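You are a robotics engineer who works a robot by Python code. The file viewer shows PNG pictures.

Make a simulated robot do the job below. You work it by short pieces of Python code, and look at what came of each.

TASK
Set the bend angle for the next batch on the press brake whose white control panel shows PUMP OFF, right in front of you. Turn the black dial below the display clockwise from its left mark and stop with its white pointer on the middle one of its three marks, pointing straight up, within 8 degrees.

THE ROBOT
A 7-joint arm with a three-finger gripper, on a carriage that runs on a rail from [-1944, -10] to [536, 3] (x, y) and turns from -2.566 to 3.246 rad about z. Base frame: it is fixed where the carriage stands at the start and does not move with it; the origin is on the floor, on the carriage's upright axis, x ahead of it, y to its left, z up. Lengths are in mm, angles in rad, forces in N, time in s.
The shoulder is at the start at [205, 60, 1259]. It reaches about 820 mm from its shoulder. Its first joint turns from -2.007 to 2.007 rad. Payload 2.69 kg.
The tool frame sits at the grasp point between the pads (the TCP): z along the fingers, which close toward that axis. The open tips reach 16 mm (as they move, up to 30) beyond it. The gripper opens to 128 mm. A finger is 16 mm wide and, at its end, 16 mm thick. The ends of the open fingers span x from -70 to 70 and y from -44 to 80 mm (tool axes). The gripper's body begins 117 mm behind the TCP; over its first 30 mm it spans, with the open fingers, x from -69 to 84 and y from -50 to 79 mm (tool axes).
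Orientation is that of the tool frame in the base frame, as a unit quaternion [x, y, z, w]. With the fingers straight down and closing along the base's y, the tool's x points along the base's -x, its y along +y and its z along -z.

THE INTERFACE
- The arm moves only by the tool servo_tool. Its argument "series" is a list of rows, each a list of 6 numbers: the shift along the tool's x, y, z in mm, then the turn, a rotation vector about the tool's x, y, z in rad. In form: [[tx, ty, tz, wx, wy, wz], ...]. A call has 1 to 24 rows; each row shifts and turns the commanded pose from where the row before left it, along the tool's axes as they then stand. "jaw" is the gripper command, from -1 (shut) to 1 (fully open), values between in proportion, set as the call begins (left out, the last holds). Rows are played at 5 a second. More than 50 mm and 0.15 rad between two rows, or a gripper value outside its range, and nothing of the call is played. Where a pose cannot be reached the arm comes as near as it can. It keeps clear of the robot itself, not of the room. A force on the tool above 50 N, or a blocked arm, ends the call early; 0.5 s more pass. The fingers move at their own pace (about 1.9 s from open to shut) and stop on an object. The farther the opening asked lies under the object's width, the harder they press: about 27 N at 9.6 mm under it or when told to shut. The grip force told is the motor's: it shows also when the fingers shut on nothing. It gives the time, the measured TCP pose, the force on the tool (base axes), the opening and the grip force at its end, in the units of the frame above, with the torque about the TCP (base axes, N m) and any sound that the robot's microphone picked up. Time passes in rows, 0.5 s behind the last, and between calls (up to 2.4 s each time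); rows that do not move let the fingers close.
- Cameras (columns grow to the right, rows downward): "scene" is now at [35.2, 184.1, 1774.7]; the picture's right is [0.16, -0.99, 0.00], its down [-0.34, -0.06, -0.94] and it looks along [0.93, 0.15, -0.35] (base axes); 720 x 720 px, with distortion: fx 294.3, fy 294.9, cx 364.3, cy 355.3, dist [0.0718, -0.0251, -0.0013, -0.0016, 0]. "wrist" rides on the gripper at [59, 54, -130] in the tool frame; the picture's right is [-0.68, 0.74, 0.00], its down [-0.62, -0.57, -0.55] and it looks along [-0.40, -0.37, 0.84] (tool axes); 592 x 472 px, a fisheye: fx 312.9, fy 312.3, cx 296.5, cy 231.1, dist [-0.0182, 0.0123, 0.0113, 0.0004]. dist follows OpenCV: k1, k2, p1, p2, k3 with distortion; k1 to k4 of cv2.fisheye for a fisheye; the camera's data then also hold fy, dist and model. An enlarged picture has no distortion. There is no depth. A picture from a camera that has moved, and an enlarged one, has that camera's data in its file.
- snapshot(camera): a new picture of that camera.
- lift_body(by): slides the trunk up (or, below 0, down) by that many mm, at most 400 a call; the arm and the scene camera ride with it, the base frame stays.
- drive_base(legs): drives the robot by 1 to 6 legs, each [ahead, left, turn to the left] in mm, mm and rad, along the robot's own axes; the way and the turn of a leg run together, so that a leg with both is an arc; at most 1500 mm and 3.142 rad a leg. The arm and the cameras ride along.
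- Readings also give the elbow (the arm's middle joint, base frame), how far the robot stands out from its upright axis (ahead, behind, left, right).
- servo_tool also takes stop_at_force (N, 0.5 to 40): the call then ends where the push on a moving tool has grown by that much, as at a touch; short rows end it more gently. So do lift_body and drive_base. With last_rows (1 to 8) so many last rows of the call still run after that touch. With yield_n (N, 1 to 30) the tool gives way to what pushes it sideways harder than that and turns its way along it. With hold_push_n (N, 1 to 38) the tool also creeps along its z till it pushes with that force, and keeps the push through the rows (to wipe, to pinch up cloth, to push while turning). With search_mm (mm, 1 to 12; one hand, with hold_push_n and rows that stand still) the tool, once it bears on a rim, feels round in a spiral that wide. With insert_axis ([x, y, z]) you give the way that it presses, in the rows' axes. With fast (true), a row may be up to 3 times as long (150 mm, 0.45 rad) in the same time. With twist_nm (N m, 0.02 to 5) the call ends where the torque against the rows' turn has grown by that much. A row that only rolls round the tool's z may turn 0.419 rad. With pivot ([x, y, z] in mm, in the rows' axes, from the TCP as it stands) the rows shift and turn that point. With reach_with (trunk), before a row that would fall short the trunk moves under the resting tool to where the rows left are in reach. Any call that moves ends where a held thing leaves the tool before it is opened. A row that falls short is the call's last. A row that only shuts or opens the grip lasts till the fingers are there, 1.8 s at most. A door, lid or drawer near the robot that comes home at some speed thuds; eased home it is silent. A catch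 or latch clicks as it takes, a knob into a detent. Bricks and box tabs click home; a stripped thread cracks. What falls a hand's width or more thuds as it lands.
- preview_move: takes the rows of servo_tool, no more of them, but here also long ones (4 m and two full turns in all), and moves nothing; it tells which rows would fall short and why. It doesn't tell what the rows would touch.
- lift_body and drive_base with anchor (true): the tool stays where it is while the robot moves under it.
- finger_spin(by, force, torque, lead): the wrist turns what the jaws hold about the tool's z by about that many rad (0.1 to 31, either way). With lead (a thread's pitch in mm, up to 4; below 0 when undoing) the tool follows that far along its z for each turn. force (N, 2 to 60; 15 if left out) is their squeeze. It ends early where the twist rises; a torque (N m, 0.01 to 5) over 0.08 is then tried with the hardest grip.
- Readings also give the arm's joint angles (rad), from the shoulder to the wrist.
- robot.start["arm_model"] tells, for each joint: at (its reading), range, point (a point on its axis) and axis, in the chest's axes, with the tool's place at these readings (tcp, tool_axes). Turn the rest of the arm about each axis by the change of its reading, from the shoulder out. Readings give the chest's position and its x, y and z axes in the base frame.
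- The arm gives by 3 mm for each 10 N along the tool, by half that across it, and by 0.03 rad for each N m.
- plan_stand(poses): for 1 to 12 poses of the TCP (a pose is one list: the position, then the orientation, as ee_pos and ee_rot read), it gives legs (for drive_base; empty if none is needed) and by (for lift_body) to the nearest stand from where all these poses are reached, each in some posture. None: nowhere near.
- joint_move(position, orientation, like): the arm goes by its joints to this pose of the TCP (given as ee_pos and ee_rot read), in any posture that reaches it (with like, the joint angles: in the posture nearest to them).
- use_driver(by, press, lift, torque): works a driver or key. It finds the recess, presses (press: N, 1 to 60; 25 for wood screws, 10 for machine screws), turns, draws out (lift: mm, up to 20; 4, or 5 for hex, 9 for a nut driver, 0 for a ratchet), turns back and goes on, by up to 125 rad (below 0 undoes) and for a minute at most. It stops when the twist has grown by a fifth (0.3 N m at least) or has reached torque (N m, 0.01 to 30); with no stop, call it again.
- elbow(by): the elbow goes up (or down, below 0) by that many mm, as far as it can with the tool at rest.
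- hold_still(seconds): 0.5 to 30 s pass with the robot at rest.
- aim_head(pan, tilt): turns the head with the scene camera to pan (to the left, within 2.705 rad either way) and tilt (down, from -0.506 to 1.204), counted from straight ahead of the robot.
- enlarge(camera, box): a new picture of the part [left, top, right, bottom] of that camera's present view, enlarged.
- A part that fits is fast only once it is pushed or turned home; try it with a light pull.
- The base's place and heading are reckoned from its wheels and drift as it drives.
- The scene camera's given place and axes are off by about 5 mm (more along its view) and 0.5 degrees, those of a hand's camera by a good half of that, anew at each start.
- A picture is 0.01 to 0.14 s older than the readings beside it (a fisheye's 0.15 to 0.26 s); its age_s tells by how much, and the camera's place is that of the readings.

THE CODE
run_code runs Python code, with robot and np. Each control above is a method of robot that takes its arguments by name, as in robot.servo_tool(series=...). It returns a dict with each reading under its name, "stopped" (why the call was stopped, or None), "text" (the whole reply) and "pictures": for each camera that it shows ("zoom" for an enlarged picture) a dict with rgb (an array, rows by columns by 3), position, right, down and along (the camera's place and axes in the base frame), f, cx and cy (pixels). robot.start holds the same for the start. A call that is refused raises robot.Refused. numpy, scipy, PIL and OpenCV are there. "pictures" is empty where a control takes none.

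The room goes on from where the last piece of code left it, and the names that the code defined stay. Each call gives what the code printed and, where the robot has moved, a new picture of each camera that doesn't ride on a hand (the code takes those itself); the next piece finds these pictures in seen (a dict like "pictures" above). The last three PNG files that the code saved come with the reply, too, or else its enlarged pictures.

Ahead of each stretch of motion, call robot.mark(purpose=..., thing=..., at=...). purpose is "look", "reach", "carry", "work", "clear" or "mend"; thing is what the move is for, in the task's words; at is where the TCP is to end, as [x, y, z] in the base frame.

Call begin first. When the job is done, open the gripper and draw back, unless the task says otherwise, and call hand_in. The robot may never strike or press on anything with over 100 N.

Request:
begin()

```text
The code runs in /workdir/runs/start0.
time_s: 0.0
ee_pos: [446.2, 202.0, 1406.4]
ee_rot: [0.0, 1.0, 0.001, 0.0]
force: [-0.9, -0.3, -0.1]
torque: [-0.02, 0.03, -0.01]
width: 127.9
gripper_force: 0.1
joint angles: [-0.391, -0.143, 0.169, 0.969, -1.122, 2.67, -0.588]
elbow: [276.6, 101.9, 1555.8]
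trunk travel left (down, up): [-896.0, 94.0]
robot x, y, heading: [2.5, 0.3, -0.001]
stands out: [747.0, 2154.0, 291.0, 218.0]
chest position: [-0.8, 0.2, 1278.4]
chest axes: [[1.0, 0.0, 0.0], [0.0, 1.0, 0.0], [0.0, 0.0, 1.0]]
head pan, tilt: [0.161, 0.353]
at 0 s; pictures: scene
```

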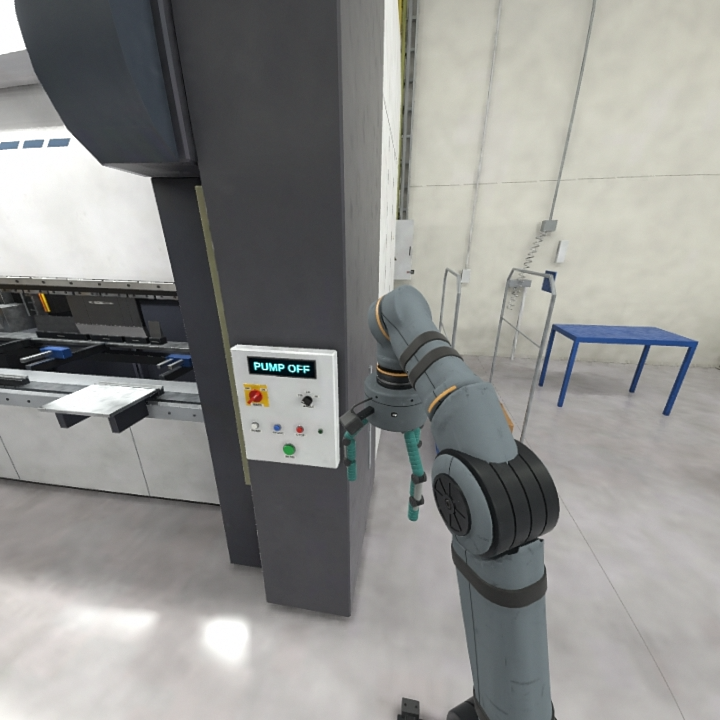

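```python
print({k:v for k,v in robot.start.items() if k not in('pictures','text')})
from PIL import Image
def sv(p,n): Image.fromarray(p['rgb']).save(n)
def info(p): print({k:v for k,v in p.items() if k!='rgb'})
z1=robot.enlarge(camera='scene',box=[220,335,360,475])['pictures']['zoom']; sv(z1,'z1.png'); info(z1)
z2=robot.enlarge(camera='scene',box=[287,380,327,420])['pictures']['zoom']; sv(z2,'z2.png'); info(z2)
w0=robot.snapshot(camera='wrist')['pictures']['wrist']; sv(w0,'w0.png'); info(w0)
s0=robot.start['pictures']['scene']; info(s0)
```

```text
{'stopped': None, 'time_s': 0.0, 'ee_pos': [446.2, 202.0, 1406.4], 'ee_rot': [0.0, 1.0, 0.001, 0.0], 'force': [-0.9, -0.3, -0.1], 'torque': [-0.02, 0.03, -0.01], 'width': 127.9, 'gripper_force': 0.1, 'joint angles': [-0.391, -0.143, 0.169, 0.969, -1.122, 2.67, -0.588], 'elbow': [276.6, 101.9, 1555.8], 'trunk travel left (down, up)': [-896.0, 94.0], 'robot x, y, heading': [2.5, 0.3, -0.001], 'stands out': [747.0, 2154.0, 291.0, 218.0], 'chest position': [-0.8, 0.2, 1278.4], 'chest axes': [[1.0, 0.0, 0.0], [0.0, 1.0, 0.0], [0.0, 0.0, 1.0]], 'head pan, tilt': [0.161, 0.353], 'arm_model': {'at': [-0.3913, -0.14242, 0.16965, 0.96883, -1.12172, 2.67, -0.58765], 'range': [[-1.95477, 1.95477], [-2.35619, 2.35619], [-0.31416, 2.70526], [0.03491, 2.56563], [-2.86234, 2.86234], [-2.86234, 2.86234], [-3.00197, 3.00197]], 'point': [[60.0, 0.0, -100.0], [205.1, 59.9, -20.0], [205.1, 59.9, 0.0], [276.7, 102.2, 277.2], [322.3, 129.2, 340.3], [446.2, 202.4, 406.7], [446.2, 202.5, 336.7]], 'axis': [[0.0, 0.0, -1.0], [0.0, 0.0, -1.0], [-0.5088, 0.8609, 0.0], [-0.5088, 0.8609, 0.0], [0.7817, 0.462, 0.4189], [0.481, 0.721, -0.4988], [0.0005, 0.0016, -1.0]], 'slides': [False, False, False, False, False, False, False], 'tcp': [446.3, 202.8, 126.7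], 'tool_axes': [[-1.0, 0.0009, -0.0005], [0.0009, 1.0, 0.0016], [0.0005, 0.0016, -1.0]]}}
{'position': array([  35.2,  184.1, 1774.7]), 'right': array([ 0.1593, -0.9872,  0.    ]), 'down': array([-0.3409, -0.055 , -0.9385]), 'along': array([ 0.9265,  0.1495, -0.3453]), 'f': 1529.4, 'cx': 739.0, 'cy': 105.1, 'age_s': 0.016}
{'position': array([  35.2,  184.1, 1774.7]), 'right': array([ 0.1593, -0.9872,  0.    ]), 'down': array([-0.3409, -0.055 , -0.9385]), 'along': array([ 0.9265,  0.1495, -0.3453]), 'f': 4429.6, 'cx': 1216.8, 'cy': -308.7, 'age_s': 0.016}
{'position': array([ 386.1,  256.7, 1536.7]), 'right': array([0.6763, 0.7365, 0.001 ]), 'down': array([ 0.6158, -0.5662,  0.5479]), 'along': array([ 0.4042, -0.37  , -0.8365]), 'f': 312.9, 'cx': 296.5, 'cy': 231.1, 'fy': 312.3, 'dist': array([-0.0182,  0.0123,  0.0113,  0.0004]), 'model': 'fisheye', 'age_s': 0.215}
{'position': array([  35.2,  184.1, 1774.7]), 'right': array([ 0.1593, -0.9872,  0.    ]), 'down': array([-0.3409, -0.055 , -0.9385]), 'along': array([ 0.9265,  0.1495, -0.3453]), 'f': 294.3, 'cx': 364.3, 'cy': 355.3, 'fy': 294.9, 'dist': array([ 0.0718, -0.0251, -0.0013, -0.0016,  0.    ]), 'model': 'radial', 'age_s': 0.016}
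at 0 s; pictures: z1.png, z2.png, w0.png
```

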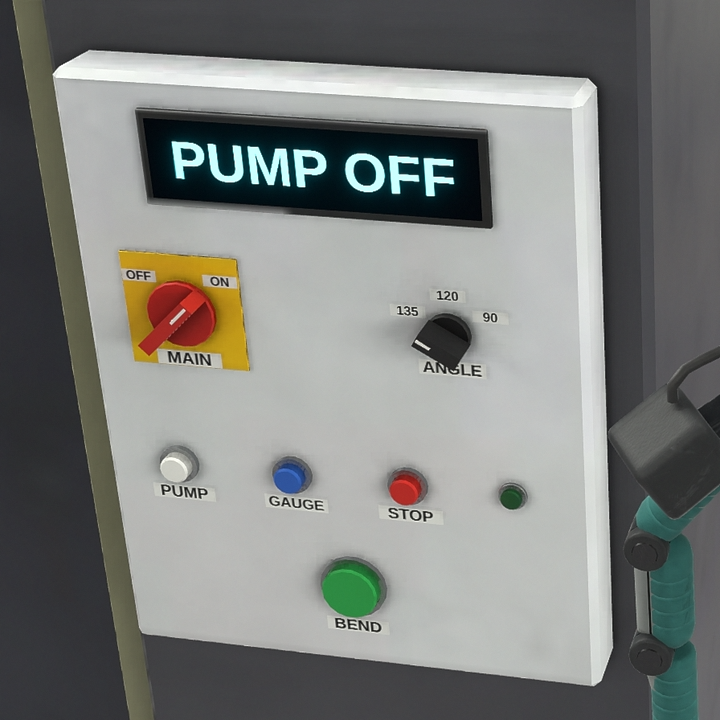

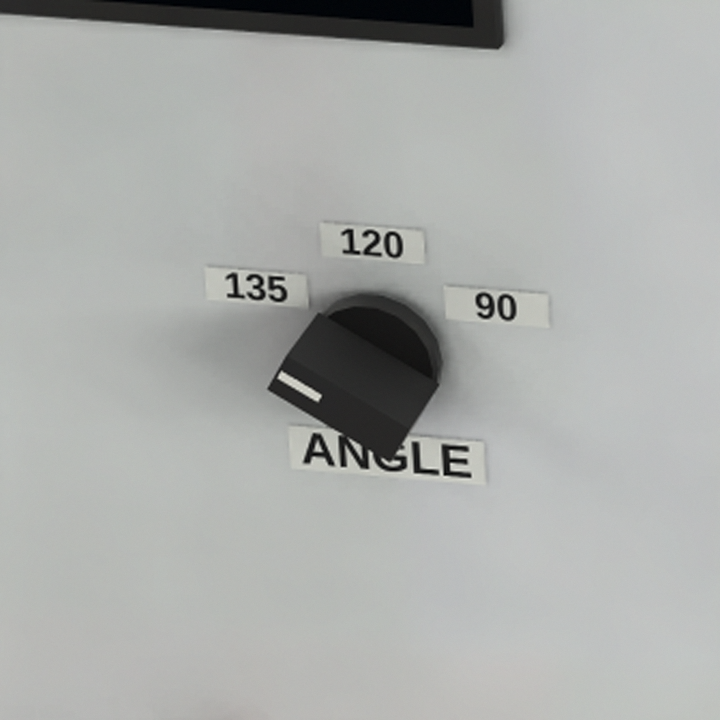

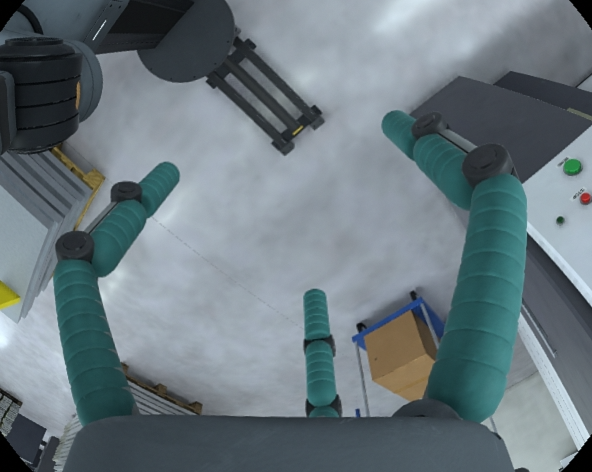

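```python
zw=robot.enlarge(camera='wrist',box=[502,140,592,240])['pictures']['zoom']; sv(zw,'zw.png'); info(zw)
z3=robot.enlarge(camera='scene',box=[275,410,345,480])['pictures']['zoom']; sv(z3,'z3.png'); info(z3)
print(zw['rgb'].shape,z3['rgb'].shape)
```

```text
{'position': array([ 386.1,  256.7, 1536.7]), 'right': array([0.6763, 0.7365, 0.001 ]), 'down': array([ 0.6158, -0.5662,  0.5479]), 'along': array([ 0.4042, -0.37  , -0.8365]), 'f': 895.9, 'cx': -695.5, 'cy': 475.9, 'age_s': 0.215}
{'position': array([  35.2,  184.1, 1774.7]), 'right': array([ 0.1593, -0.9872,  0.    ]), 'down': array([-0.3409, -0.055 , -0.9385]), 'along': array([ 0.9265,  0.1495, -0.3453]), 'f': 3051.2, 'cx': 916.5, 'cy': -558.9, 'age_s': 0.016}
(592, 592, 3) (720, 720, 3)
at 0 s; pictures: zw.png, z3.png
```

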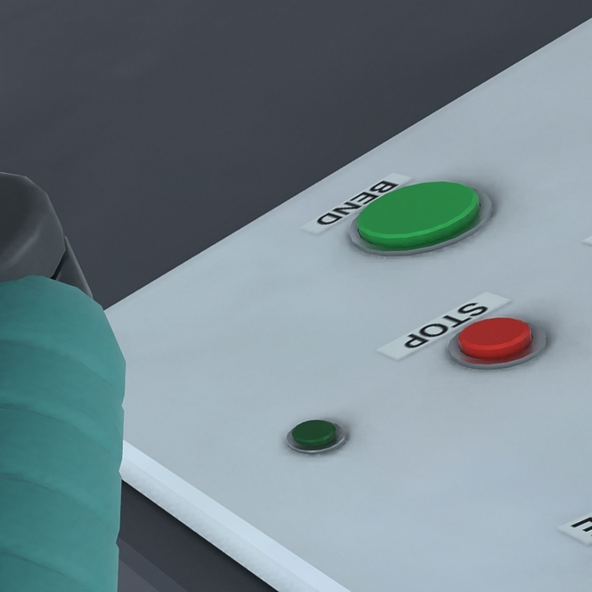

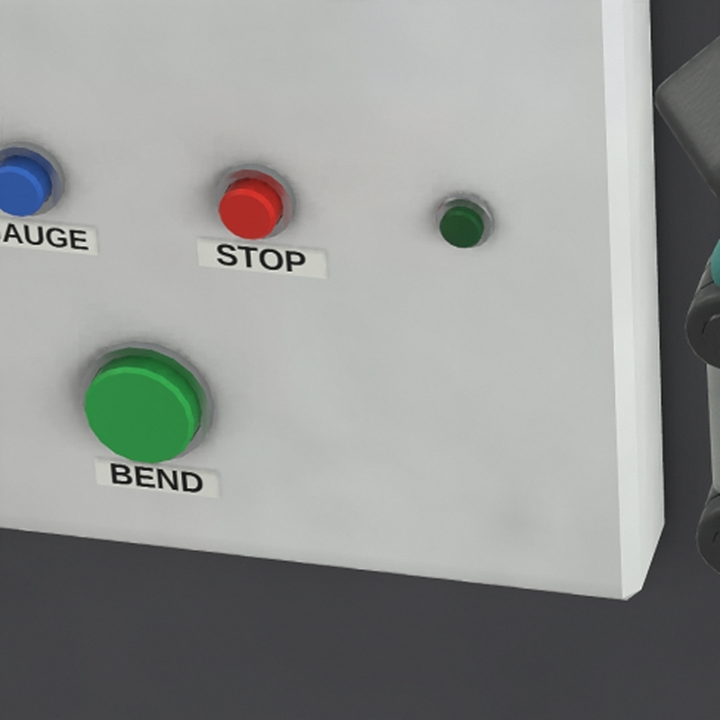

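```python
np.set_printoptions(precision=3,suppress=True)
def ray(p,u,v):
    d=p['along']+p['right']*(u-p['cx'])/p['f']+p['down']*(v-p['cy'])/p['f']
    return np.array(p['position'],float),d/np.linalg.norm(d)
def tri(*rs):
    A=np.zeros((3,3));b=np.zeros(3)
    for o,d in rs:
        M=np.eye(3)-np.outer(d,d);A+=M;b+=M@o
    x=np.linalg.solve(A,b)
    return x,[round(np.linalg.norm(np.cross(x-o,d)),1) for o,d in rs]
P={'bend':((141,413),(418,209)),'stop':((249,212),(495,333)),'lamp':((461,228),(314,431)),
 'stopTR':((327,251),(398,361)),'stopBR':((328,279),(376,350)),'stopTL':((196,237),(512,302)),'stopBL':((199,265),(488,292)),
 'bendBR':((220,498),(301,227)),'bendBL':((97,484),(396,173))}
for k,(a,b) in P.items(): print(k,tri(ray(z3,*a),ray(zw,*b)))
# panel's horizontal direction from the top and bottom edges, display edges
def hdir(p,a,b):
    n=np.cross(ray(p,*a)[1],ray(p,*b)[1]); h=np.cross(n,[0,0,1]); h/=np.linalg.norm(h); return h*np.sign(h[1])
for a,b in [((54,75),(574,107)),((90,50),(591,78)),((141,633),(594,685)),((136,109),(488,129)),((148,203),(492,228))]:
    h=hdir(z1,a,b); print(h,np.degrees(np.arctan2(-h[0],h[1])))
h=hdir(zw,(106,311),(591,19)); print(h,np.degrees(np.arctan2(-h[0],h[1])))
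```

```text
bend (array([ 931.836,  624.655, 1027.554]), [np.float64(3.7), np.float64(3.7)])
stop (array([ 946.454,  581.707, 1111.737]), [np.float64(3.4), np.float64(3.4)])
lamp (array([ 961.163,  504.617, 1103.488]), [np.float64(3.3), np.float64(3.3)])
stopTR (array([ 965.22 ,  559.738, 1084.599]), [np.float64(3.1), np.float64(3.1)])
stopBR (array([ 958.925,  557.439, 1076.588]), [np.float64(3.2), np.float64(3.2)])
stopTL (array([ 970.664,  614.597, 1080.659]), [np.float64(3.3), np.float64(3.3)])
stopBL (array([ 961.758,  610.229, 1074.828]), [np.float64(3.2), np.float64(3.2)])
bendBR (array([941.116, 599.858, 984.332]), [np.float64(3.7), np.float64(3.7)])
bendBL (array([949.628, 654.728, 976.916]), [np.float64(3.6), np.float64(3.6)])
[ 0.013  1.    -0.   ] -0.731106438790156
[ 0.006  1.    -0.   ] -0.3401623176674047
[ 0.  1. -0.] -0.0003657509541908313
[-0.007  1.     0.   ] 0.40606169794738495
[ 0.007  1.    -0.   ] -0.3889308034591721
[-0.01  1.   -0.  ] 0.5535857972385929
at 0 s; pictures: none, as the robot has not moved
```

```python
from scipy.spatial.transform import Rotation as R
def onx(p,u,v,x):
    o,d=ray(p,u,v); return o+d*(x-o[0])/d[0]
for X in (930,960):
    print('X',X)
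    for k,uv in {'120':(372,243),'135':(256,287),'90':(496,306),'ANGLE':(387,455),'ringtop':(372,293),'ringright':(442,362)}.items(): print(k,onx(z2,*uv,X))
    for h in (25,30,35):
        c=[onx(z2,*uv,X-h) for uv in [(268,388),(283,358),(406,430),(391,461)]]
        print(h,np.mean(c,0),np.linalg.norm(c[0]-c[1]),np.linalg.norm(c[2]-c[1]),np.degrees(np.arctan2((c[1]-c[2])[1],(c[1]-c[2])[2])))
    print('panel',[onx(z1,*uv,X) for uv in [(54,75),(574,107),(594,685),(141,633)]])
def ori(roll):
    # tool z along +x; roll 0: tool y is up (+z); positive roll is clockwise as seen by the robot
    M=np.array([[0,1,0],[0,0,1],[1,0,0]]).T
    return R.from_matrix(M)*R.from_rotvec([0,0,roll])
print(ori(0).as_matrix())
for r in range(-180,180,30):
    poses=[[x,497,1215]+list(ori(np.radians(r+a)).as_quat()) for x,a in ((800,0),(940,0),(940,30),(940,60),(840,60))]
    res=robot.plan_stand(poses=poses); print(r,res['text'])
```

```text
X 930
120 [ 930.     530.974 1290.237]
135 [ 930.     560.835 1276.051]
90 [ 930.     501.331 1276.019]
ANGLE [ 930.     531.124 1233.148]
ringtop [ 930.     531.891 1276.889]
ringright [ 930.     515.652 1259.804]
25 [ 905.     532.862 1259.387] 9.34966657626335 33.181022646584886 60.26926772872492
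30 [ 900.     530.857 1262.35 ] 9.295920504889134 32.99028326599985 60.269267728724586
35 [ 895.     528.852 1265.312] 9.242174433514661 32.799543885414586 60.26926772872493
panel [array([ 930.   ,  799.491, 1435.379]), array([ 930.   ,  436.068, 1433.605]), array([930.   , 438.353, 972.555]), array([930.   , 803.187, 972.557])]
X 960
120 [ 960.     542.603 1273.995]
135 [ 960.     573.465 1259.333]
90 [ 960.     511.967 1259.3  ]
ANGLE [ 960.     542.758 1214.992]
ringtop [ 960.     543.551 1260.199]
ringright [ 960.     526.768 1242.541]
25 [ 935.     544.891 1241.614] 9.672143004508706 34.32545893009538 60.26926772872492
30 [ 930.     542.886 1244.576] 9.618396933134436 34.134719549510436 60.269267728724685
35 [ 925.     540.881 1247.538] 9.56465086176007 33.94398016892517 60.26926772872503
panel [array([ 960.   ,  820.124, 1424.003]), array([ 960.   ,  444.516, 1422.169]), array([960.   , 446.877, 945.661]), array([960.   , 823.943, 945.664])]
[[0. 0. 1.]
 [1. 0. 0.]
 [0. 1. 0.]]
-180 legs: [[294.8, 1.6, 0.0], [0.0, 0.0, 0.262]]
by: 0.0
-150 legs: [[294.8, 1.6, 0.0], [0.0, 0.0, 0.262]]
by: 0.0
-120 legs: [[294.8, 1.6, 0.0], [0.0, 0.0, 0.262]]
by: 0.0
-90 legs: [[294.8, 1.6, 0.0], [0.0, 0.0, 0.262]]
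by: 0.0
-60 legs: [[294.8, 1.6, 0.0], [0.0, 0.0, 0.262]]
by: 0.0
-30 legs: [[294.8, 1.6, 0.0], [0.0, 0.0, 0.262]]
by: 0.0
0 legs: [[294.8, 1.6, 0.0], [0.0, 0.0, 0.262]]
by: 0.0
30 legs: [[294.8, 1.6, 0.0], [0.0, 0.0, 0.262]]
by: 0.0
60 legs: [[294.8, 1.6, 0.0], [0.0, 0.0, 0.262]]
by: 0.0
90 legs: [[294.8, 1.6, 0.0], [0.0, 0.0, 0.262]]
by: 0.0
120 legs: [[294.8, 1.6, 0.0], [0.0, 0.0, 0.262]]
by: 0.0
150 legs: [[294.8, 1.6, 0.0], [0.0, 0.0, 0.262]]
by: 0.0
at 0 s; pictures: scene
```

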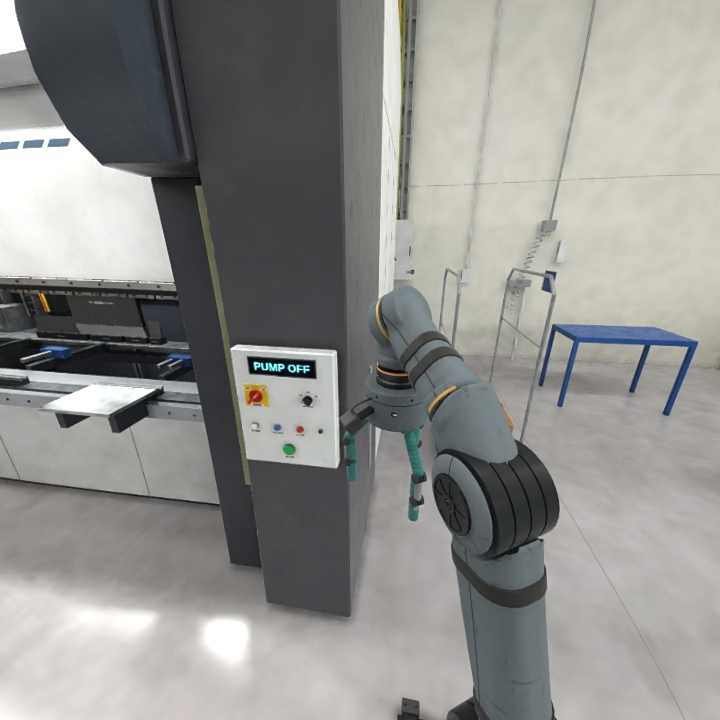

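```python
am=robot.start['arm_model']
q0=np.array(am['at']);rng=np.array(am['range']);pts=np.array(am['point']);axs=np.array(am['axis'])
def fk(q,full=False):
    Rm=np.eye(3);t=np.zeros(3);P=[];A=[]
    for i in range(7):
        P.append(Rm@pts[i]+t);A.append(Rm@axs[i])
        Ri=R.from_rotvec(axs[i]/np.linalg.norm(axs[i])*(q[i]-q0[i])).as_matrix()
        t=t+Rm@(pts[i]-Ri@pts[i]);Rm=Rm@Ri
    p=Rm@np.array(am['tcp'])+t;M=Rm@np.array(am['tool_axes']).T
    return (p,M,np.array(P),np.array(A)) if full else (p,M)
def ik(q,p,Rt,it=40):
    q=q.copy()
    for _ in range(it):
        x,M,P,A=fk(q,True)
        e=np.r_[(p-x)/300,(Rt*R.from_matrix(M).inv()).as_rotvec()]
        J=np.r_[np.cross(A,x-P).T/300,A.T]
        q=np.clip(q+J.T@np.linalg.solve(J@J.T+1e-3*np.eye(6),e),rng[:,0],rng[:,1])
    return q,np.linalg.norm(e)
from scipy.spatial.transform import Slerp
for dx,th in [(300,0),(350,0),(400,0),(300,.26),(250,.5),(300,.5)]:
  for r0 in (-150,30):
    B=R.from_rotvec([0,0,th]);c=np.array([dx,0,1278.4])
    p,M=fk(q0);q=q0.copy();Rc=R.from_matrix(M);out=[];me=0;mx=0
    for x,r in((800,r0),(945,r0),(945,r0+60),(830,r0+60)):
        pt=B.inv().apply(np.array([x,543,1243])-c);Rt=B.inv()*ori(np.radians(r))
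        sl=Slerp([0,1],R.concatenate([Rc,Rt]))
        for s in np.linspace(0,1,21)[1:]:
            qn,e=ik(q,p+(pt-p)*s,sl(s),15);me=max(me,e);mx=max(mx,abs(qn-q).max());q=qn
        p,Rc=pt,Rt;out.append(q.round(2))
    print(dx,th,r0,'err',round(me,3),'maxstep',round(mx,2));print(np.array(out))
poses=[[x,543,1243]+list(ori(np.radians(-150+a)).as_quat()) for x,a in ((800,0),(960,0),(960,30),(960,60),(840,60))]
print(robot.plan_stand(poses=poses)['text'])
```

```text
300 0 -150 err 0.0 maxstep 0.21
[[-0.97 -0.43  0.97  1.56 -2.26  1.77  0.93]
 [-0.86 -0.26  1.12  1.19 -2.31  1.48  0.88]
 [-0.73 -0.44  1.14  1.13 -2.28  1.5   1.87]
 [-0.77 -0.62  1.02  1.42 -2.25  1.75  1.91]]
300 0 30 err 0.004 maxstep 0.43
[[-1.91  0.83  1.04  1.36  1.62 -1.48  1.85]
 [-1.53  0.62  1.19  1.02  1.48 -1.24  1.62]
 [-1.69  0.82  1.28  0.81  1.49 -1.15  2.53]
 [-1.95  0.94  1.11  1.2   1.56 -1.38  2.78]]
350 0 -150 err 0.0 maxstep 0.22
[[-1.05 -0.44  0.94  1.63 -2.22  1.85  0.94]
 [-0.91 -0.3   1.04  1.36 -2.32  1.59  0.92]
 [-0.78 -0.47  1.07  1.31 -2.29  1.61  1.92]
 [-0.87 -0.61  0.98  1.53 -2.22  1.84  1.93]]
350 0 30 err 0.027 maxstep 0.57
[[-1.94  0.76  0.99  1.49  1.72 -1.59  1.95]
 [-1.61  0.64  1.1   1.22  1.52 -1.36  1.75]
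 [-1.77  0.83  1.16  1.07  1.5  -1.28  2.7 ]
 [-1.95  0.85  1.03  1.39  1.65 -1.51  2.92]]
400 0 -150 err 0.0 maxstep 0.22
[[-1.14 -0.45  0.92  1.68 -2.18  1.92  0.93]
 [-0.97 -0.33  0.99  1.49 -2.3   1.68  0.95]
 [-0.84 -0.49  1.01  1.44 -2.27  1.71  1.95]
 [-0.96 -0.61  0.95  1.59 -2.19  1.91  1.93]]
400 0 30 err 0.105 maxstep 0.62
[[-1.95  0.67  0.95  1.59  1.84 -1.69  2.03]
 [-1.66  0.6   1.03  1.39  1.59 -1.47  1.87]
 [-1.8   0.78  1.08  1.29  1.56 -1.41  2.84]
 [-1.95  0.75  0.98  1.52  1.76 -1.62  3.  ]]
300 0.26 -150 err 0.0 maxstep 0.18
[[-0.72 -0.41  0.93  1.66 -2.28  1.78  0.99]
 [-0.6  -0.25  1.07  1.3  -2.35  1.49  0.94]
 [-0.47 -0.42  1.09  1.24 -2.31  1.51  1.94]
 [-0.54 -0.58  0.98  1.53 -2.27  1.75  1.98]]
300 0.26 30 err 0.0 maxstep 0.34
[[-1.71  0.92  1.03  1.4   1.58 -1.47  1.88]
 [-1.33  0.71  1.17  1.07  1.43 -1.23  1.66]
 [-1.49  0.91  1.25  0.86  1.44 -1.13  2.56]
 [-1.86  1.16  1.15  1.1   1.52 -1.31  2.72]]
250 0.5 -150 err 0.0 maxstep 0.15
[[-0.43 -0.33  0.94  1.64 -2.35  1.69  1.04]
 [-0.33 -0.17  1.13  1.16 -2.35  1.36  0.94]
 [-0.21 -0.33  1.15  1.11 -2.32  1.38  1.94]
 [-0.24 -0.52  0.99  1.5  -2.32  1.66  2.01]]
250 0.5 30 err 0.0 maxstep 0.36
[[-1.13  0.62  0.97  1.54  1.53 -1.48  1.97]
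 [-0.78  0.42  1.16  1.07  1.41 -1.21  1.66]
 [-0.91  0.59  1.21  0.97  1.39 -1.14  2.64]
 [-1.25  0.84  1.06  1.32  1.44 -1.34  2.88]]
300 0.5 -150 err 0.0 maxstep 0.15
[[-0.51 -0.35  0.9   1.73 -2.31  1.77  1.05]
 [-0.37 -0.21  1.04  1.37 -2.38  1.48  1.  ]
 [-0.26 -0.36  1.06  1.33 -2.35  1.51  2.  ]
 [-0.33 -0.51  0.94  1.63 -2.3   1.74  2.04]]
300 0.5 30 err 0.0 maxstep 0.36
[[-1.38  0.84  0.97  1.54  1.56 -1.51  1.97]
 [-1.02  0.65  1.11  1.19  1.4  -1.26  1.75]
 [-1.17  0.84  1.18  1.04  1.39 -1.18  2.69]
 [-1.51  1.05  1.07  1.3   1.49 -1.37  2.86]]
legs: [[369.8, 2.0, 0.0], [0.0, 0.0, 0.524]]
by: 0.0
at 0 s; pictures: scene
```

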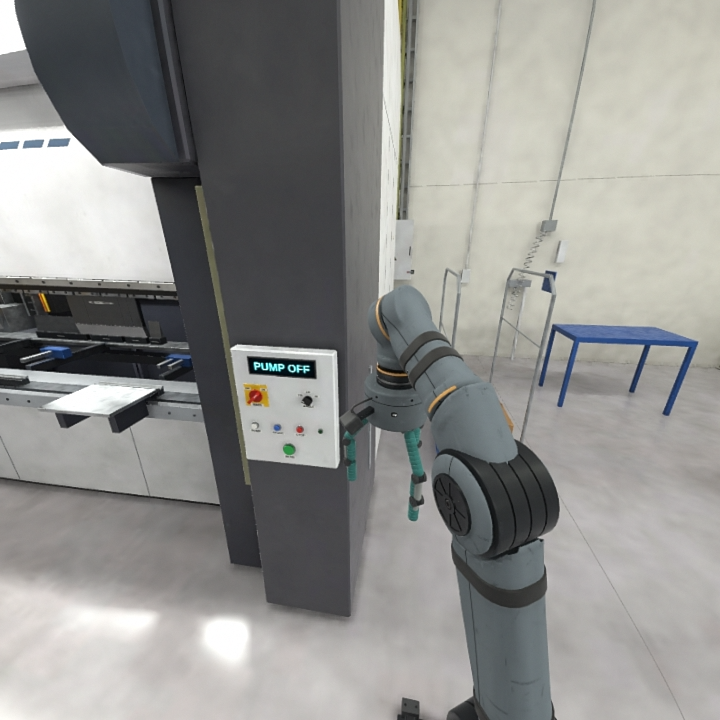

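```python
robot.mark(purpose='reach',thing='black dial',at=[786,204,1406])
r=robot.drive_base(legs=[[340,1.8,0]]);print(r['text'])
r=robot.aim_head(pan=0.55,tilt=0.65);print(r['text'])
s1=robot.snapshot(camera='scene')['pictures']['scene'];info(s1)
w1=robot.snapshot(camera='wrist')['pictures']['wrist'];sv(w1,'w1.png')
```

```text
time_s: 2.8
ee_pos: [778.7, 207.2, 1405.2]
ee_rot: [-0.001, 1.0, 0.0, 0.0]
force: [0.4, 0.6, 0.5]
torque: [-0.01, -0.04, 0.01]
width: 127.9
gripper_force: 0.0
joint angles: [-0.391, -0.143, 0.169, 0.969, -1.122, 2.67, -0.588]
elbow: [608.1, 102.8, 1557.7]
trunk travel left (down, up): [-896.0, 94.0]
robot x, y, heading: [330.7, 5.7, 0.006]
stands out: [526.0, 2487.0, 291.0, 219.0]
chest position: [333.2, 2.2, 1280.0]
chest axes: [[1.0, 0.003, 0.0004], [-0.003, 1.0, -0.0002], [-0.0004, 0.0002, 1.0]]
head pan, tilt: [0.161, 0.353]
time_s: 4.1
ee_pos: [778.6, 206.9, 1405.8]
ee_rot: [-0.001, 1.0, 0.0, 0.0]
force: [0.6, 0.3, -0.4]
torque: [0.02, -0.01, 0.01]
width: 127.9
gripper_force: 0.1
joint angles: [-0.391, -0.143, 0.169, 0.969, -1.122, 2.67, -0.588]
elbow: [608.1, 102.8, 1557.7]
trunk travel left (down, up): [-896.0, 94.0]
robot x, y, heading: [330.8, 5.7, 0.006]
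stands out: [526.0, 2487.0, 291.0, 219.0]
chest position: [333.9, 2.0, 1279.7]
chest axes: [[1.0, 0.003, 0.0], [-0.003, 1.0, 0.0], [0.0, 0.0, 1.0]]
head pan, tilt: [0.548, 0.649]
{'position': array([ 348.8,  217.6, 1746.9]), 'right': array([ 0.524, -0.852,  0.   ]), 'down': array([-0.515, -0.317, -0.796]), 'along': array([ 0.678,  0.417, -0.605]), 'f': 294.3, 'cx': 364.3, 'cy': 355.3, 'fy': 294.9, 'dist': array([ 0.072, -0.025, -0.001, -0.002,  0.   ]), 'model': 'radial', 'age_s': 0.021}
at 4 s; pictures: scene, w1.png
```

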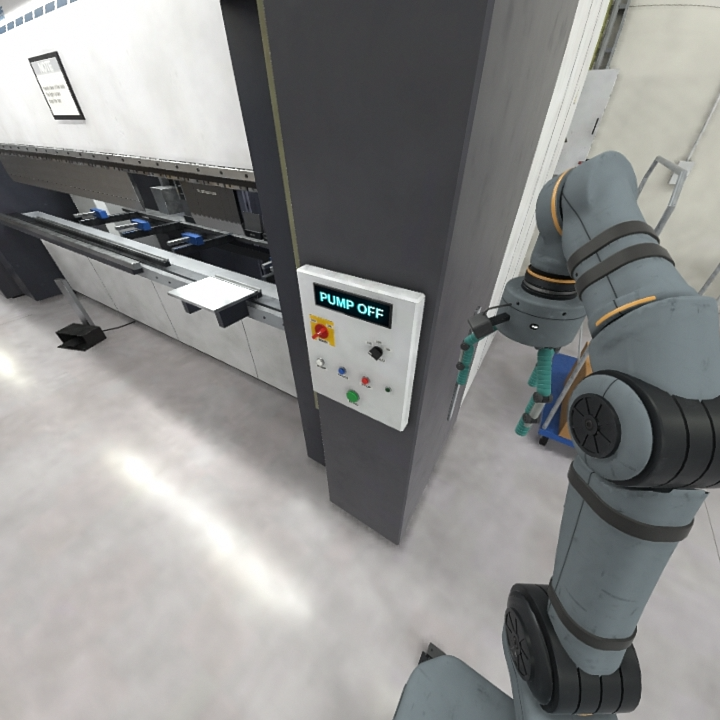

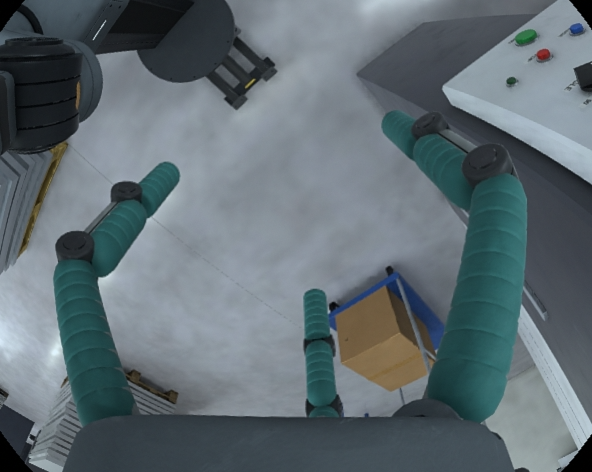

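```python
z4=robot.enlarge(camera='scene',box=[335,330,415,410])['pictures']['zoom']; sv(z4,'z4.png'); info(z4)
z5=robot.enlarge(camera='scene',box=[355,330,401,376])['pictures']['zoom']; sv(z5,'z5.png'); info(z5)
zw1=robot.enlarge(camera='wrist',box=[492,15,592,115])['pictures']['zoom']; sv(zw1,'zw1.png'); info(zw1)
```

```text
{'position': array([ 348.8,  217.6, 1746.9]), 'right': array([ 0.524, -0.852,  0.   ]), 'down': array([-0.515, -0.317, -0.796]), 'along': array([ 0.678,  0.417, -0.605]), 'f': 2650.2, 'cx': 263.7, 'cy': 228.0, 'age_s': 0.021}
{'position': array([ 348.8,  217.6, 1746.9]), 'right': array([ 0.524, -0.852,  0.   ]), 'down': array([-0.515, -0.317, -0.796]), 'along': array([ 0.678,  0.417, -0.605]), 'f': 4429.6, 'cx': 154.2, 'cy': 394.0, 'age_s': 0.021}
{'position': array([ 719.4,  260.1, 1536. ]), 'right': array([0.675, 0.737, 0.002]), 'down': array([ 0.616, -0.566,  0.548]), 'along': array([ 0.405, -0.369, -0.837]), 'f': 351.0, 'cx': -161.0, 'cy': 752.6, 'age_s': 0.22}
at 4 s; pictures: z4.png, z5.png, zw1.png
```

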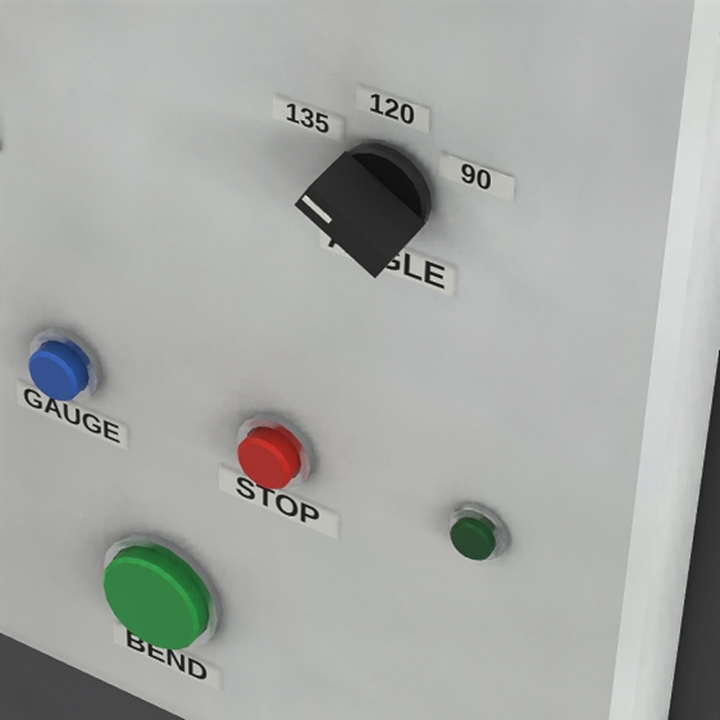

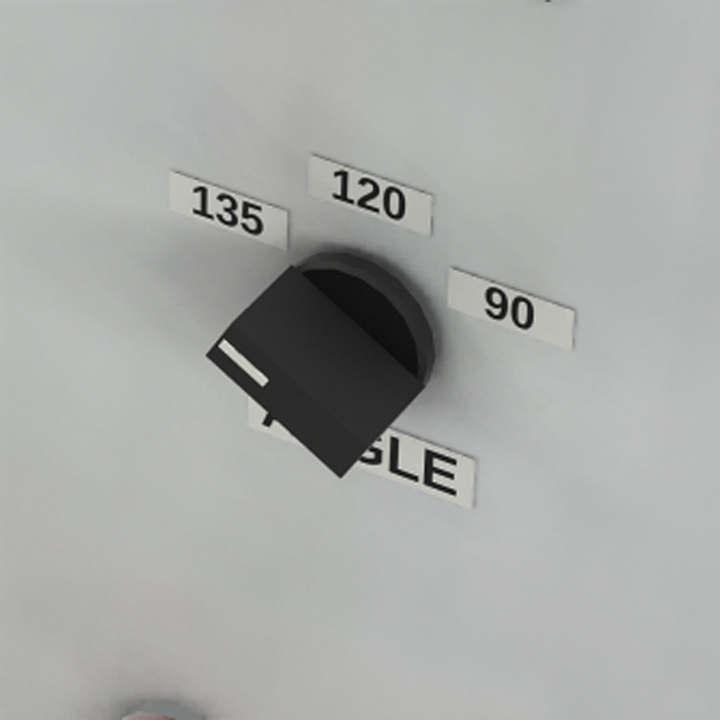

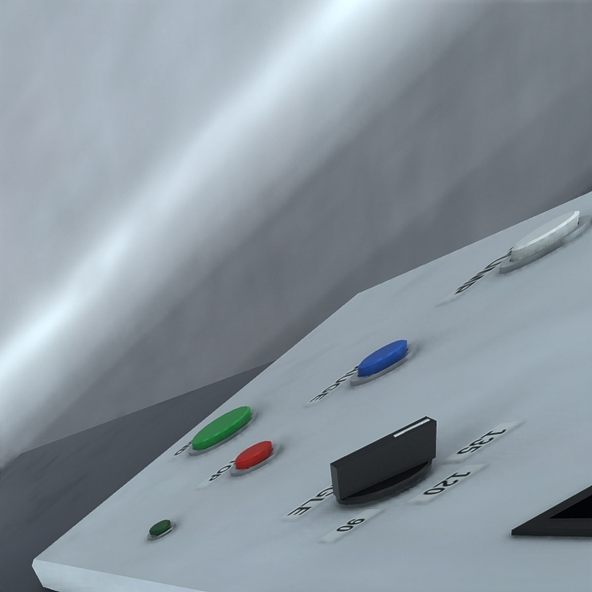

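```python
F={'A':((268,388),(206,355),(429,416)),'B':((283,358),(229,326),(437,420)),'C':((406,430),(364,446),(337,467)),'D':((391,461),(341,478),(330,463)),
'Bb':((319,313),(292,265),(436,458)),'Cb':((438,384),(425,384),(340,503)),
'120':((372,243),(370,194),(446,483)),'135':((256,287),(229,210),(483,440)),'90':((496,306),(511,308),(351,526))}
for k,(a,b,c) in F.items(): print(k,tri(ray(z5,*b),ray(zw1,*c)),tri(ray(z2,*a),ray(z5,*b))[0])
for k,(a,b) in {'bend':((154,601),(221,426)),'stop':((266,462),(253,452)),'lamp':((471,541),(160,526))}.items():
    print(k,tri(ray(z4,*a),ray(zw1,*b)),tri(ray(z4,*a),ray(z3,*P[k][0]))[0],tri(ray(zw,*P[k][1]),ray(zw1,*b))[0])
```

```text
A (array([ 918.653,  556.697, 1251.453]), [np.float64(0.6), np.float64(0.6)]) [ 907.07   550.129 1262.228]
B (array([ 918.408,  551.593, 1259.995]), [np.float64(0.8), np.float64(0.8)]) [ 908.133  546.103 1269.846]
C (array([ 917.16 ,  521.349, 1244.177]), [np.float64(1.5), np.float64(1.5)]) [ 909.256  517.822 1252.791]
D (array([ 917.507,  526.215, 1234.715]), [np.float64(1.3), np.float64(1.3)]) [ 907.241  521.277 1245.329]
Bb (array([ 941.55 ,  551.585, 1259.786]), [np.float64(0.8), np.float64(0.8)]) [ 929.79   545.293 1270.413]
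Cb (array([ 945.736,  524.291, 1239.586]), [np.float64(0.9), np.float64(0.9)]) [ 931.283  517.349 1252.928]
120 (array([ 948.141,  538.959, 1276.415]), [np.float64(1.1), np.float64(1.1)]) [ 937.529  533.69  1286.045]
135 (array([ 946.436,  568.406, 1263.267]), [np.float64(0.9), np.float64(0.9)]) [ 937.616  563.715 1271.604]
90 (array([ 950.203,  509.507, 1260.583]), [np.float64(0.7), np.float64(0.7)]) [ 937.357  503.717 1271.812]
bend (array([ 935.475,  626.642, 1024.979]), [np.float64(1.4), np.float64(1.4)]) [ 930.773  624.645 1032.313] [ 937.06   628.172 1018.908]
stop (array([ 935.865,  577.071, 1119.05 ]), [np.float64(1.5), np.float64(1.5)]) [ 928.257  573.53  1128.834] [ 936.262  576.592 1115.873]
lamp (array([ 940.042,  497.82 , 1117.69 ]), [np.float64(1.5), np.float64(1.5)]) [ 930.053  494.343 1129.589] [ 939.573  495.59  1116.584]
at 4 s; pictures: none, as the robot has not moved
```

```python
def pose(r): return np.array(r['ee_pos'],float),R.from_quat(r['ee_rot'])
def rows_from(p,Rc,way):
    rows=[]
    for pn,Rn in way:
        rows.append([float(v) for v in np.r_[Rc.inv().apply(pn-p),(Rc.inv()*Rn).as_rotvec()]]);p,Rc=pn,Rn
    return rows
p,Rc=pose(r)
Rg=ori(np.radians(-150))
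pre=np.array([845,539,1247.])+Rg.apply([0,-5,0])
ctl=np.array([750,pre[1],pre[2]])
sl=Slerp([0,1],R.concatenate([Rc,Rg]))
v=np.r_[.3,.6,.85,np.ones(13),.85,.6,.3];S=np.cumsum(v)/v.sum()
way=[((1-s)**2*p+2*s*(1-s)*ctl+s*s*pre,sl(min(1,s))) for s in S]
rows=rows_from(p,Rc,way);A=np.array(rows)
print(np.linalg.norm(A[:,:3],axis=1).max(),np.linalg.norm(A[:,3:],axis=1).max())
print(robot.preview_move(series=rows+[[0,0,70,0,0,0],[0,0,0,0,0,1.1],[0,0,-120,0,0,0]])['text'])
```

```text
38.13142865690242 0.11045956212454577
every row is in reach
at 4 s; pictures: scene
```

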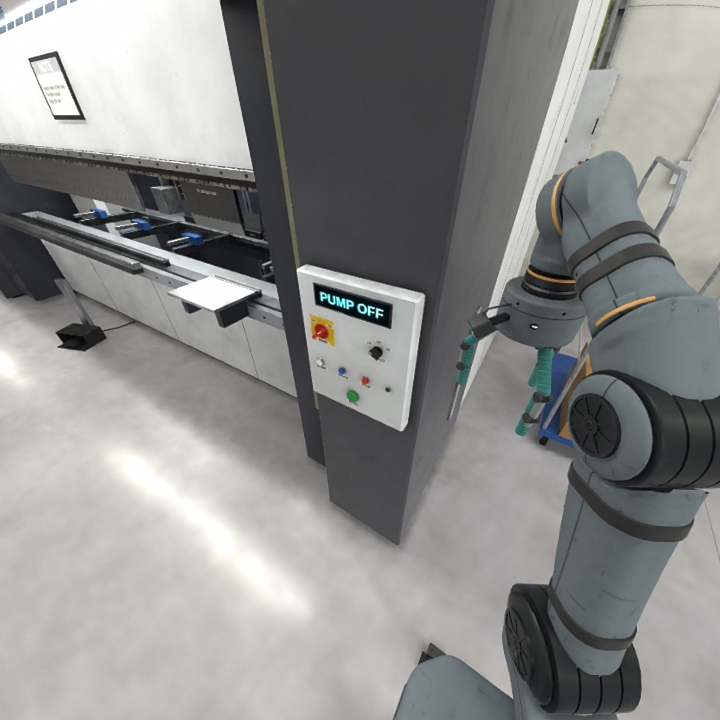

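```python
robot.mark(purpose='reach',thing='black dial',at=[float(x) for x in pre])
r=robot.servo_tool(series=rows,jaw=-0.2);print(r['text'])
w2=robot.snapshot(camera='wrist')['pictures']['wrist'];sv(w2,'w2.png');info(w2)
```

```text
time_s: 8.2
ee_pos: [846.7, 535.6, 1252.1]
ee_rot: [-0.354, 0.612, -0.354, 0.612]
force: [0.6, -0.1, 0.9]
torque: [0.0, -0.01, 0.0]
width: 51.7
gripper_force: 0.1
joint angles: [-0.906, -0.48, 0.939, 1.581, -2.265, 1.766, 0.932]
elbow: [532.6, 373.4, 1421.1]
joints allow a turn about the tool's z of: [2.967, -4.014]
trunk travel left (down, up): [-896.0, 94.0]
robot x, y, heading: [330.8, 5.7, 0.006]
stands out: [544.0, 2487.0, 604.0, 219.0]
chest position: [334.1, 2.0, 1279.7]
chest axes: [[1.0, 0.003, -0.0002], [-0.003, 1.0, 0.0], [0.0002, 0.0, 1.0]]
head pan, tilt: [0.548, 0.649]
{'position': array([ 715.6,  511.2, 1175.5]), 'right': array([ 0.001,  0.954, -0.3  ]), 'down': array([-0.548,  0.252,  0.798]), 'along': array([0.837, 0.164, 0.523]), 'f': 312.9, 'cx': 296.5, 'cy': 231.1, 'fy': 312.3, 'dist': array([-0.018,  0.012,  0.011,  0.   ]), 'model': 'fisheye', 'age_s': 0.216}
at 8 s; pictures: scene, w2.png
```

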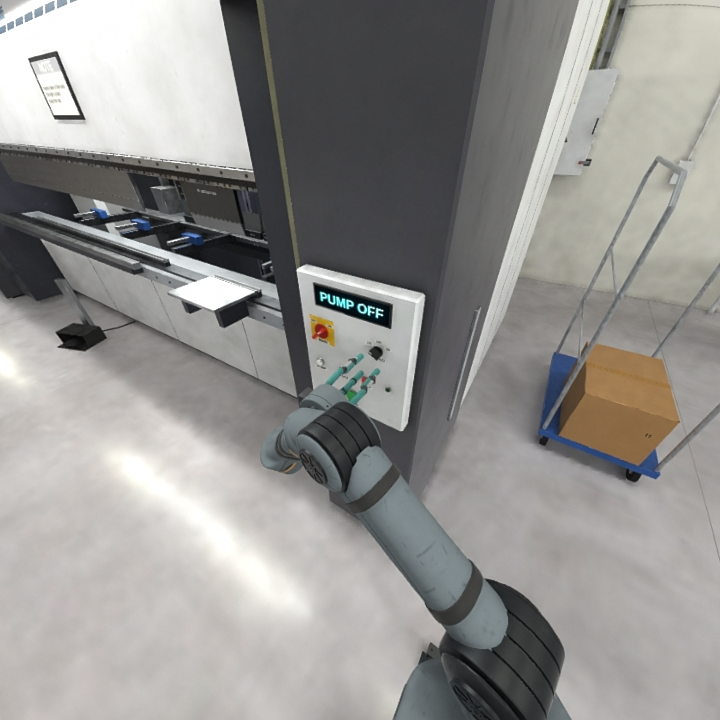

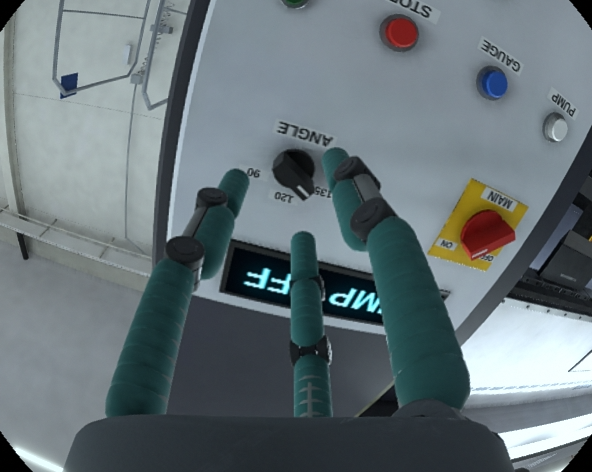

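```python
zw2=robot.enlarge(camera='wrist',box=[215,110,365,260])['pictures']['zoom']; sv(zw2,'zw2.png'); info(zw2)
zw3=robot.enlarge(camera='wrist',box=[260,138,330,208])['pictures']['zoom']; info(zw3)
def svg(p,n,g=0.55): Image.fromarray((255*(p['rgb']/255.)**g).astype('uint8')).save(n)
svg(zw3,'zw3.png')
z6=robot.enlarge(camera='scene',box=[325,330,405,410])['pictures']['zoom']; sv(z6,'z6.png'); info(z6)
```

```text
{'position': array([ 715.6,  511.2, 1175.5]), 'right': array([ 0.001,  0.954, -0.3  ]), 'down': array([-0.548,  0.252,  0.798]), 'along': array([0.837, 0.164, 0.523]), 'f': 1143.3, 'cx': 322.6, 'cy': 481.7, 'age_s': 0.216}
{'position': array([ 715.6,  511.2, 1175.5]), 'right': array([ 0.001,  0.954, -0.3  ]), 'down': array([-0.548,  0.252,  0.798]), 'along': array([0.837, 0.164, 0.523]), 'f': 2208.4, 'cx': 307.2, 'cy': 719.1, 'age_s': 0.216}
{'position': array([ 349. ,  217.6, 1746.9]), 'right': array([ 0.524, -0.852, -0.   ]), 'down': array([-0.515, -0.317, -0.796]), 'along': array([ 0.678,  0.417, -0.605]), 'f': 2653.1, 'cx': 353.4, 'cy': 227.9, 'age_s': 0.016}
at 8 s; pictures: zw2.png, zw3.png, z6.png
```

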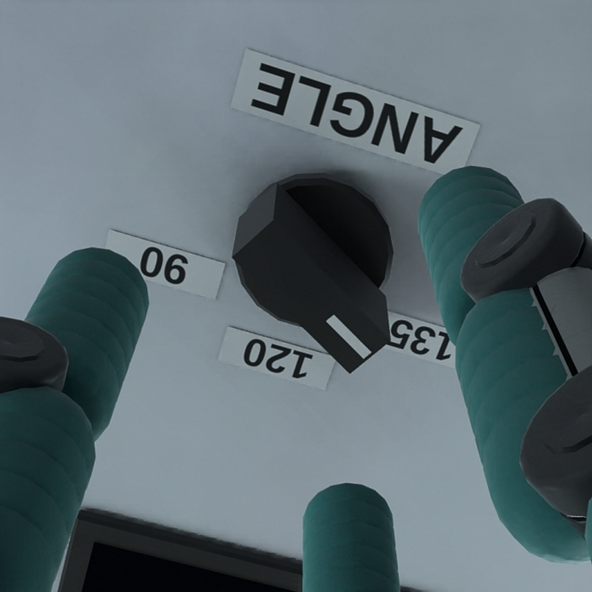

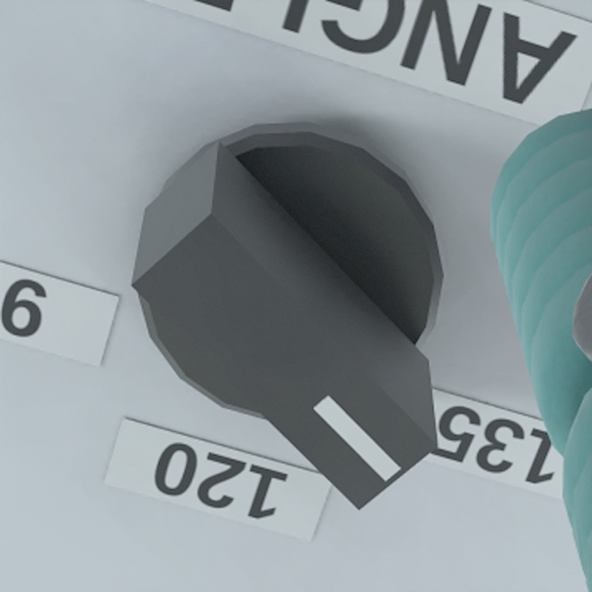

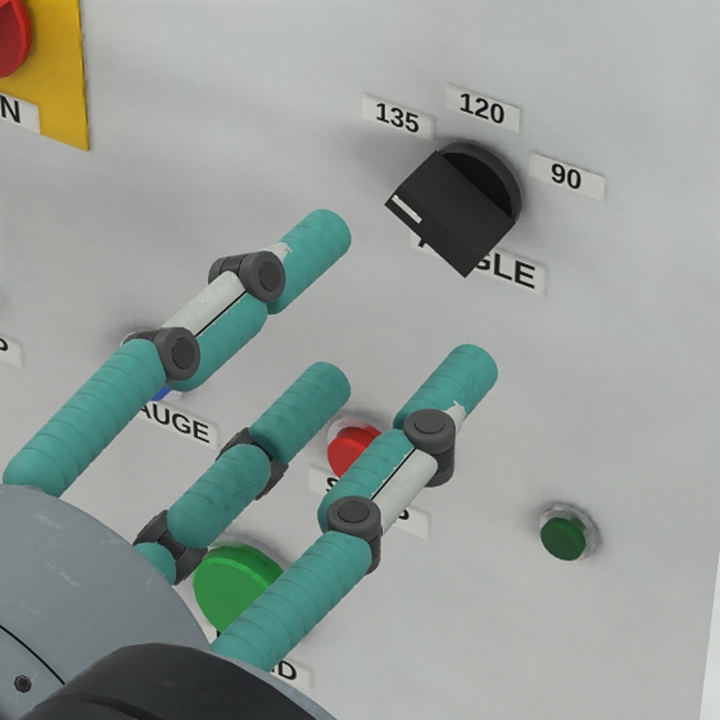

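```python
G={'A':(438,447),'B':(359,510),'C':(132,286),'D':(210,214)}
T=[];T2=[]
for k,uv in G.items():
    a=tri(ray(zw3,*uv),ray(z5,*F[k][1]));b=tri(ray(zw3,*uv),ray(zw1,*F[k][2]));print(k,a,b);T.append(a[0]);T2.append(b[0])
print(np.mean(T,0),np.mean(T2,0))
for k,uv in {'120':(276,357),'90':(162,265)}.items(): print(k,tri(ray(zw2,*uv),ray(z5,*F[k][1])),tri(ray(zw2,*uv),ray(zw1,*F[k][2])))
p,Rc=pose(r)
tips=[]
for a,b in [((470,217),(322,390)),((98,296),(468,373)),((348,527),(322,238))]:
    t=tri(ray(zw2,*a),ray(z6,*b));tips.append(t[0]);print(t,Rc.inv().apply(t[0]-p))
print('tips centre',np.mean(tips,0),Rc.inv().apply(np.mean(tips,0)-p))
X=np.mean(T2,0)[0]
c={k:onx(zw3,*uv,X) for k,uv in G.items()};print(c,np.mean(list(c.values()),0))
for a,b in('AD','BC','AB','DC'):
    d=c[a]-c[b];print(a,b,np.linalg.norm(d),np.degrees(np.arctan2(d[1],d[2])))
d=onx(zw2,481,123,947)-onx(zw2,246,48,947);print('label edge',np.degrees(np.arctan2(d[1],d[2])))
# fingertips from the wrist camera alone, assuming one plane in the tool frame
for zz in (6,8,10,12,14,16,18,20):
    tt=np.array([Rc.inv().apply(onx(zw2,*a,p[0]+zz)-p) for a in[(470,217),(98,296),(348,527)]]);print(zz,tt.mean(0),np.linalg.norm(tt-tt.mean(0),axis=1))
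```

```text
A (array([ 907.574,  550.841, 1261.686]), [np.float64(0.5), np.float64(0.5)]) (array([ 911.102,  549.562, 1261.399]), [np.float64(3.0), np.float64(3.0)])
B (array([ 907.322,  545.78 , 1270.357]), [np.float64(0.4), np.float64(0.4)]) (array([ 910.465,  544.194, 1269.886]), [np.float64(3.1), np.float64(3.1)])
C (array([ 907.598,  517.99 , 1254.414]), [np.float64(1.2), np.float64(1.2)]) (array([ 910.031,  516.089, 1253.468]), [np.float64(3.8), np.float64(3.8)])
D (array([ 907.337,  522.652, 1245.429]), [np.float64(1.4), np.float64(1.4)]) (array([ 910.361,  520.965, 1244.647]), [np.float64(3.9), np.float64(3.9)])
[ 907.458  534.316 1257.971] [ 910.49   532.702 1257.35 ]
120 (array([ 937.479,  534.433, 1286.07 ]), [np.float64(0.9), np.float64(0.9)]) (array([ 939.652,  532.77 , 1285.176]), [np.float64(3.4), np.float64(3.4)])
90 (array([ 937.232,  505.264, 1272.28 ]), [np.float64(1.9), np.float64(1.9)]) (array([ 940.839,  503.608, 1272.058]), [np.float64(4.1), np.float64(4.1)])
(array([ 863.499,  545.896, 1221.353]), [np.float64(0.4), np.float64(0.4)]) [ 6.405 31.787 16.799]
(array([ 866.227,  498.908, 1248.276]), [np.float64(2.0), np.float64(2.0)]) [ 33.712 -14.98   19.527]
(array([ 866.463,  547.092, 1276.861]), [np.float64(0.2), np.float64(0.2)]) [-22.307 -15.734  19.763]
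tips centre [ 865.396  530.632 1248.83 ] [ 5.937  0.358 18.696]
{'A': array([ 910.49 ,  551.981, 1263.22 ]), 'B': array([ 910.49 ,  546.79 , 1272.116]), 'C': array([ 910.49 ,  519.184, 1256.105]), 'D': array([ 910.49 ,  524.199, 1247.185])} [ 910.49   535.539 1259.656]
A D 32.07674705324569 60.00789255197518
B C 31.91301430864022 59.887244846503236
A B 10.299430197354965 149.73921685277614
D C 10.232769721289616 150.65465713393047
label edge 90.31489206240377
6 [9.694 5.168 6.   ] [28.317 28.14  28.678]
8 [8.97  4.452 8.   ] [28.73  28.55  29.097]
10 [ 8.245  3.736 10.   ] [29.143 28.961 29.515]
12 [ 7.521  3.02  12.   ] [29.557 29.371 29.934]
14 [ 6.797  2.305 14.   ] [29.97  29.782 30.352]
16 [ 6.072  1.589 16.   ] [30.383 30.192 30.77 ]
18 [ 5.348  0.873 18.   ] [30.796 30.603 31.189]
20 [ 4.624  0.157 20.   ] [31.209 31.013 31.607]
at 8 s; pictures: none, as the robot has not moved
```

```python
import cv2
def unfish(p,u,v):
    K=np.array([[p['f'],0,p['cx']],[0,p['fy'],p['cy']],[0,0,1]])
    return cv2.fisheye.undistortPoints(np.array([[[u,v]]],float),K,np.array(p['dist']))[0,0]
ims=[];ft=[]
for (u,v) in [(337,162),(235,183),(303,245)]:
    z=robot.enlarge(camera='wrist',box=[u-30,v-25,u+30,v+35])['pictures']['zoom'];ft.append(z);ims.append(z['rgb']);print(z['f'],z['cx'],z['cy'])
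Image.fromarray(np.hstack(ims)).save('tips.png')
ims=[]
for (u,v) in [(397,125),(166,175),(315,300)]:
    ims.append(cv2.resize(w0['rgb'][v-30:v+30,u-30:u+30],None,fx=10,fy=10,interpolation=cv2.INTER_CUBIC))
Image.fromarray(np.hstack(ims)).save('tips0.png')
zw4=robot.enlarge(camera='wrist',box=[270,0,530,200])['pictures']['zoom']; sv(zw4,'zw4.png'); info(zw4)
```

```text
2208.4 -3.2 766.9
2208.4 747.2 614.0
2208.4 248.9 160.1
{'position': array([ 715.6,  511.2, 1175.5]), 'right': array([ 0.001,  0.954, -0.3  ]), 'down': array([-0.548,  0.252,  0.798]), 'along': array([0.837, 0.164, 0.523]), 'f': 449.3, 'cx': 47.2, 'cy': 588.3, 'age_s': 0.216}
at 8 s; pictures: tips.png, tips0.png, zw4.png
```

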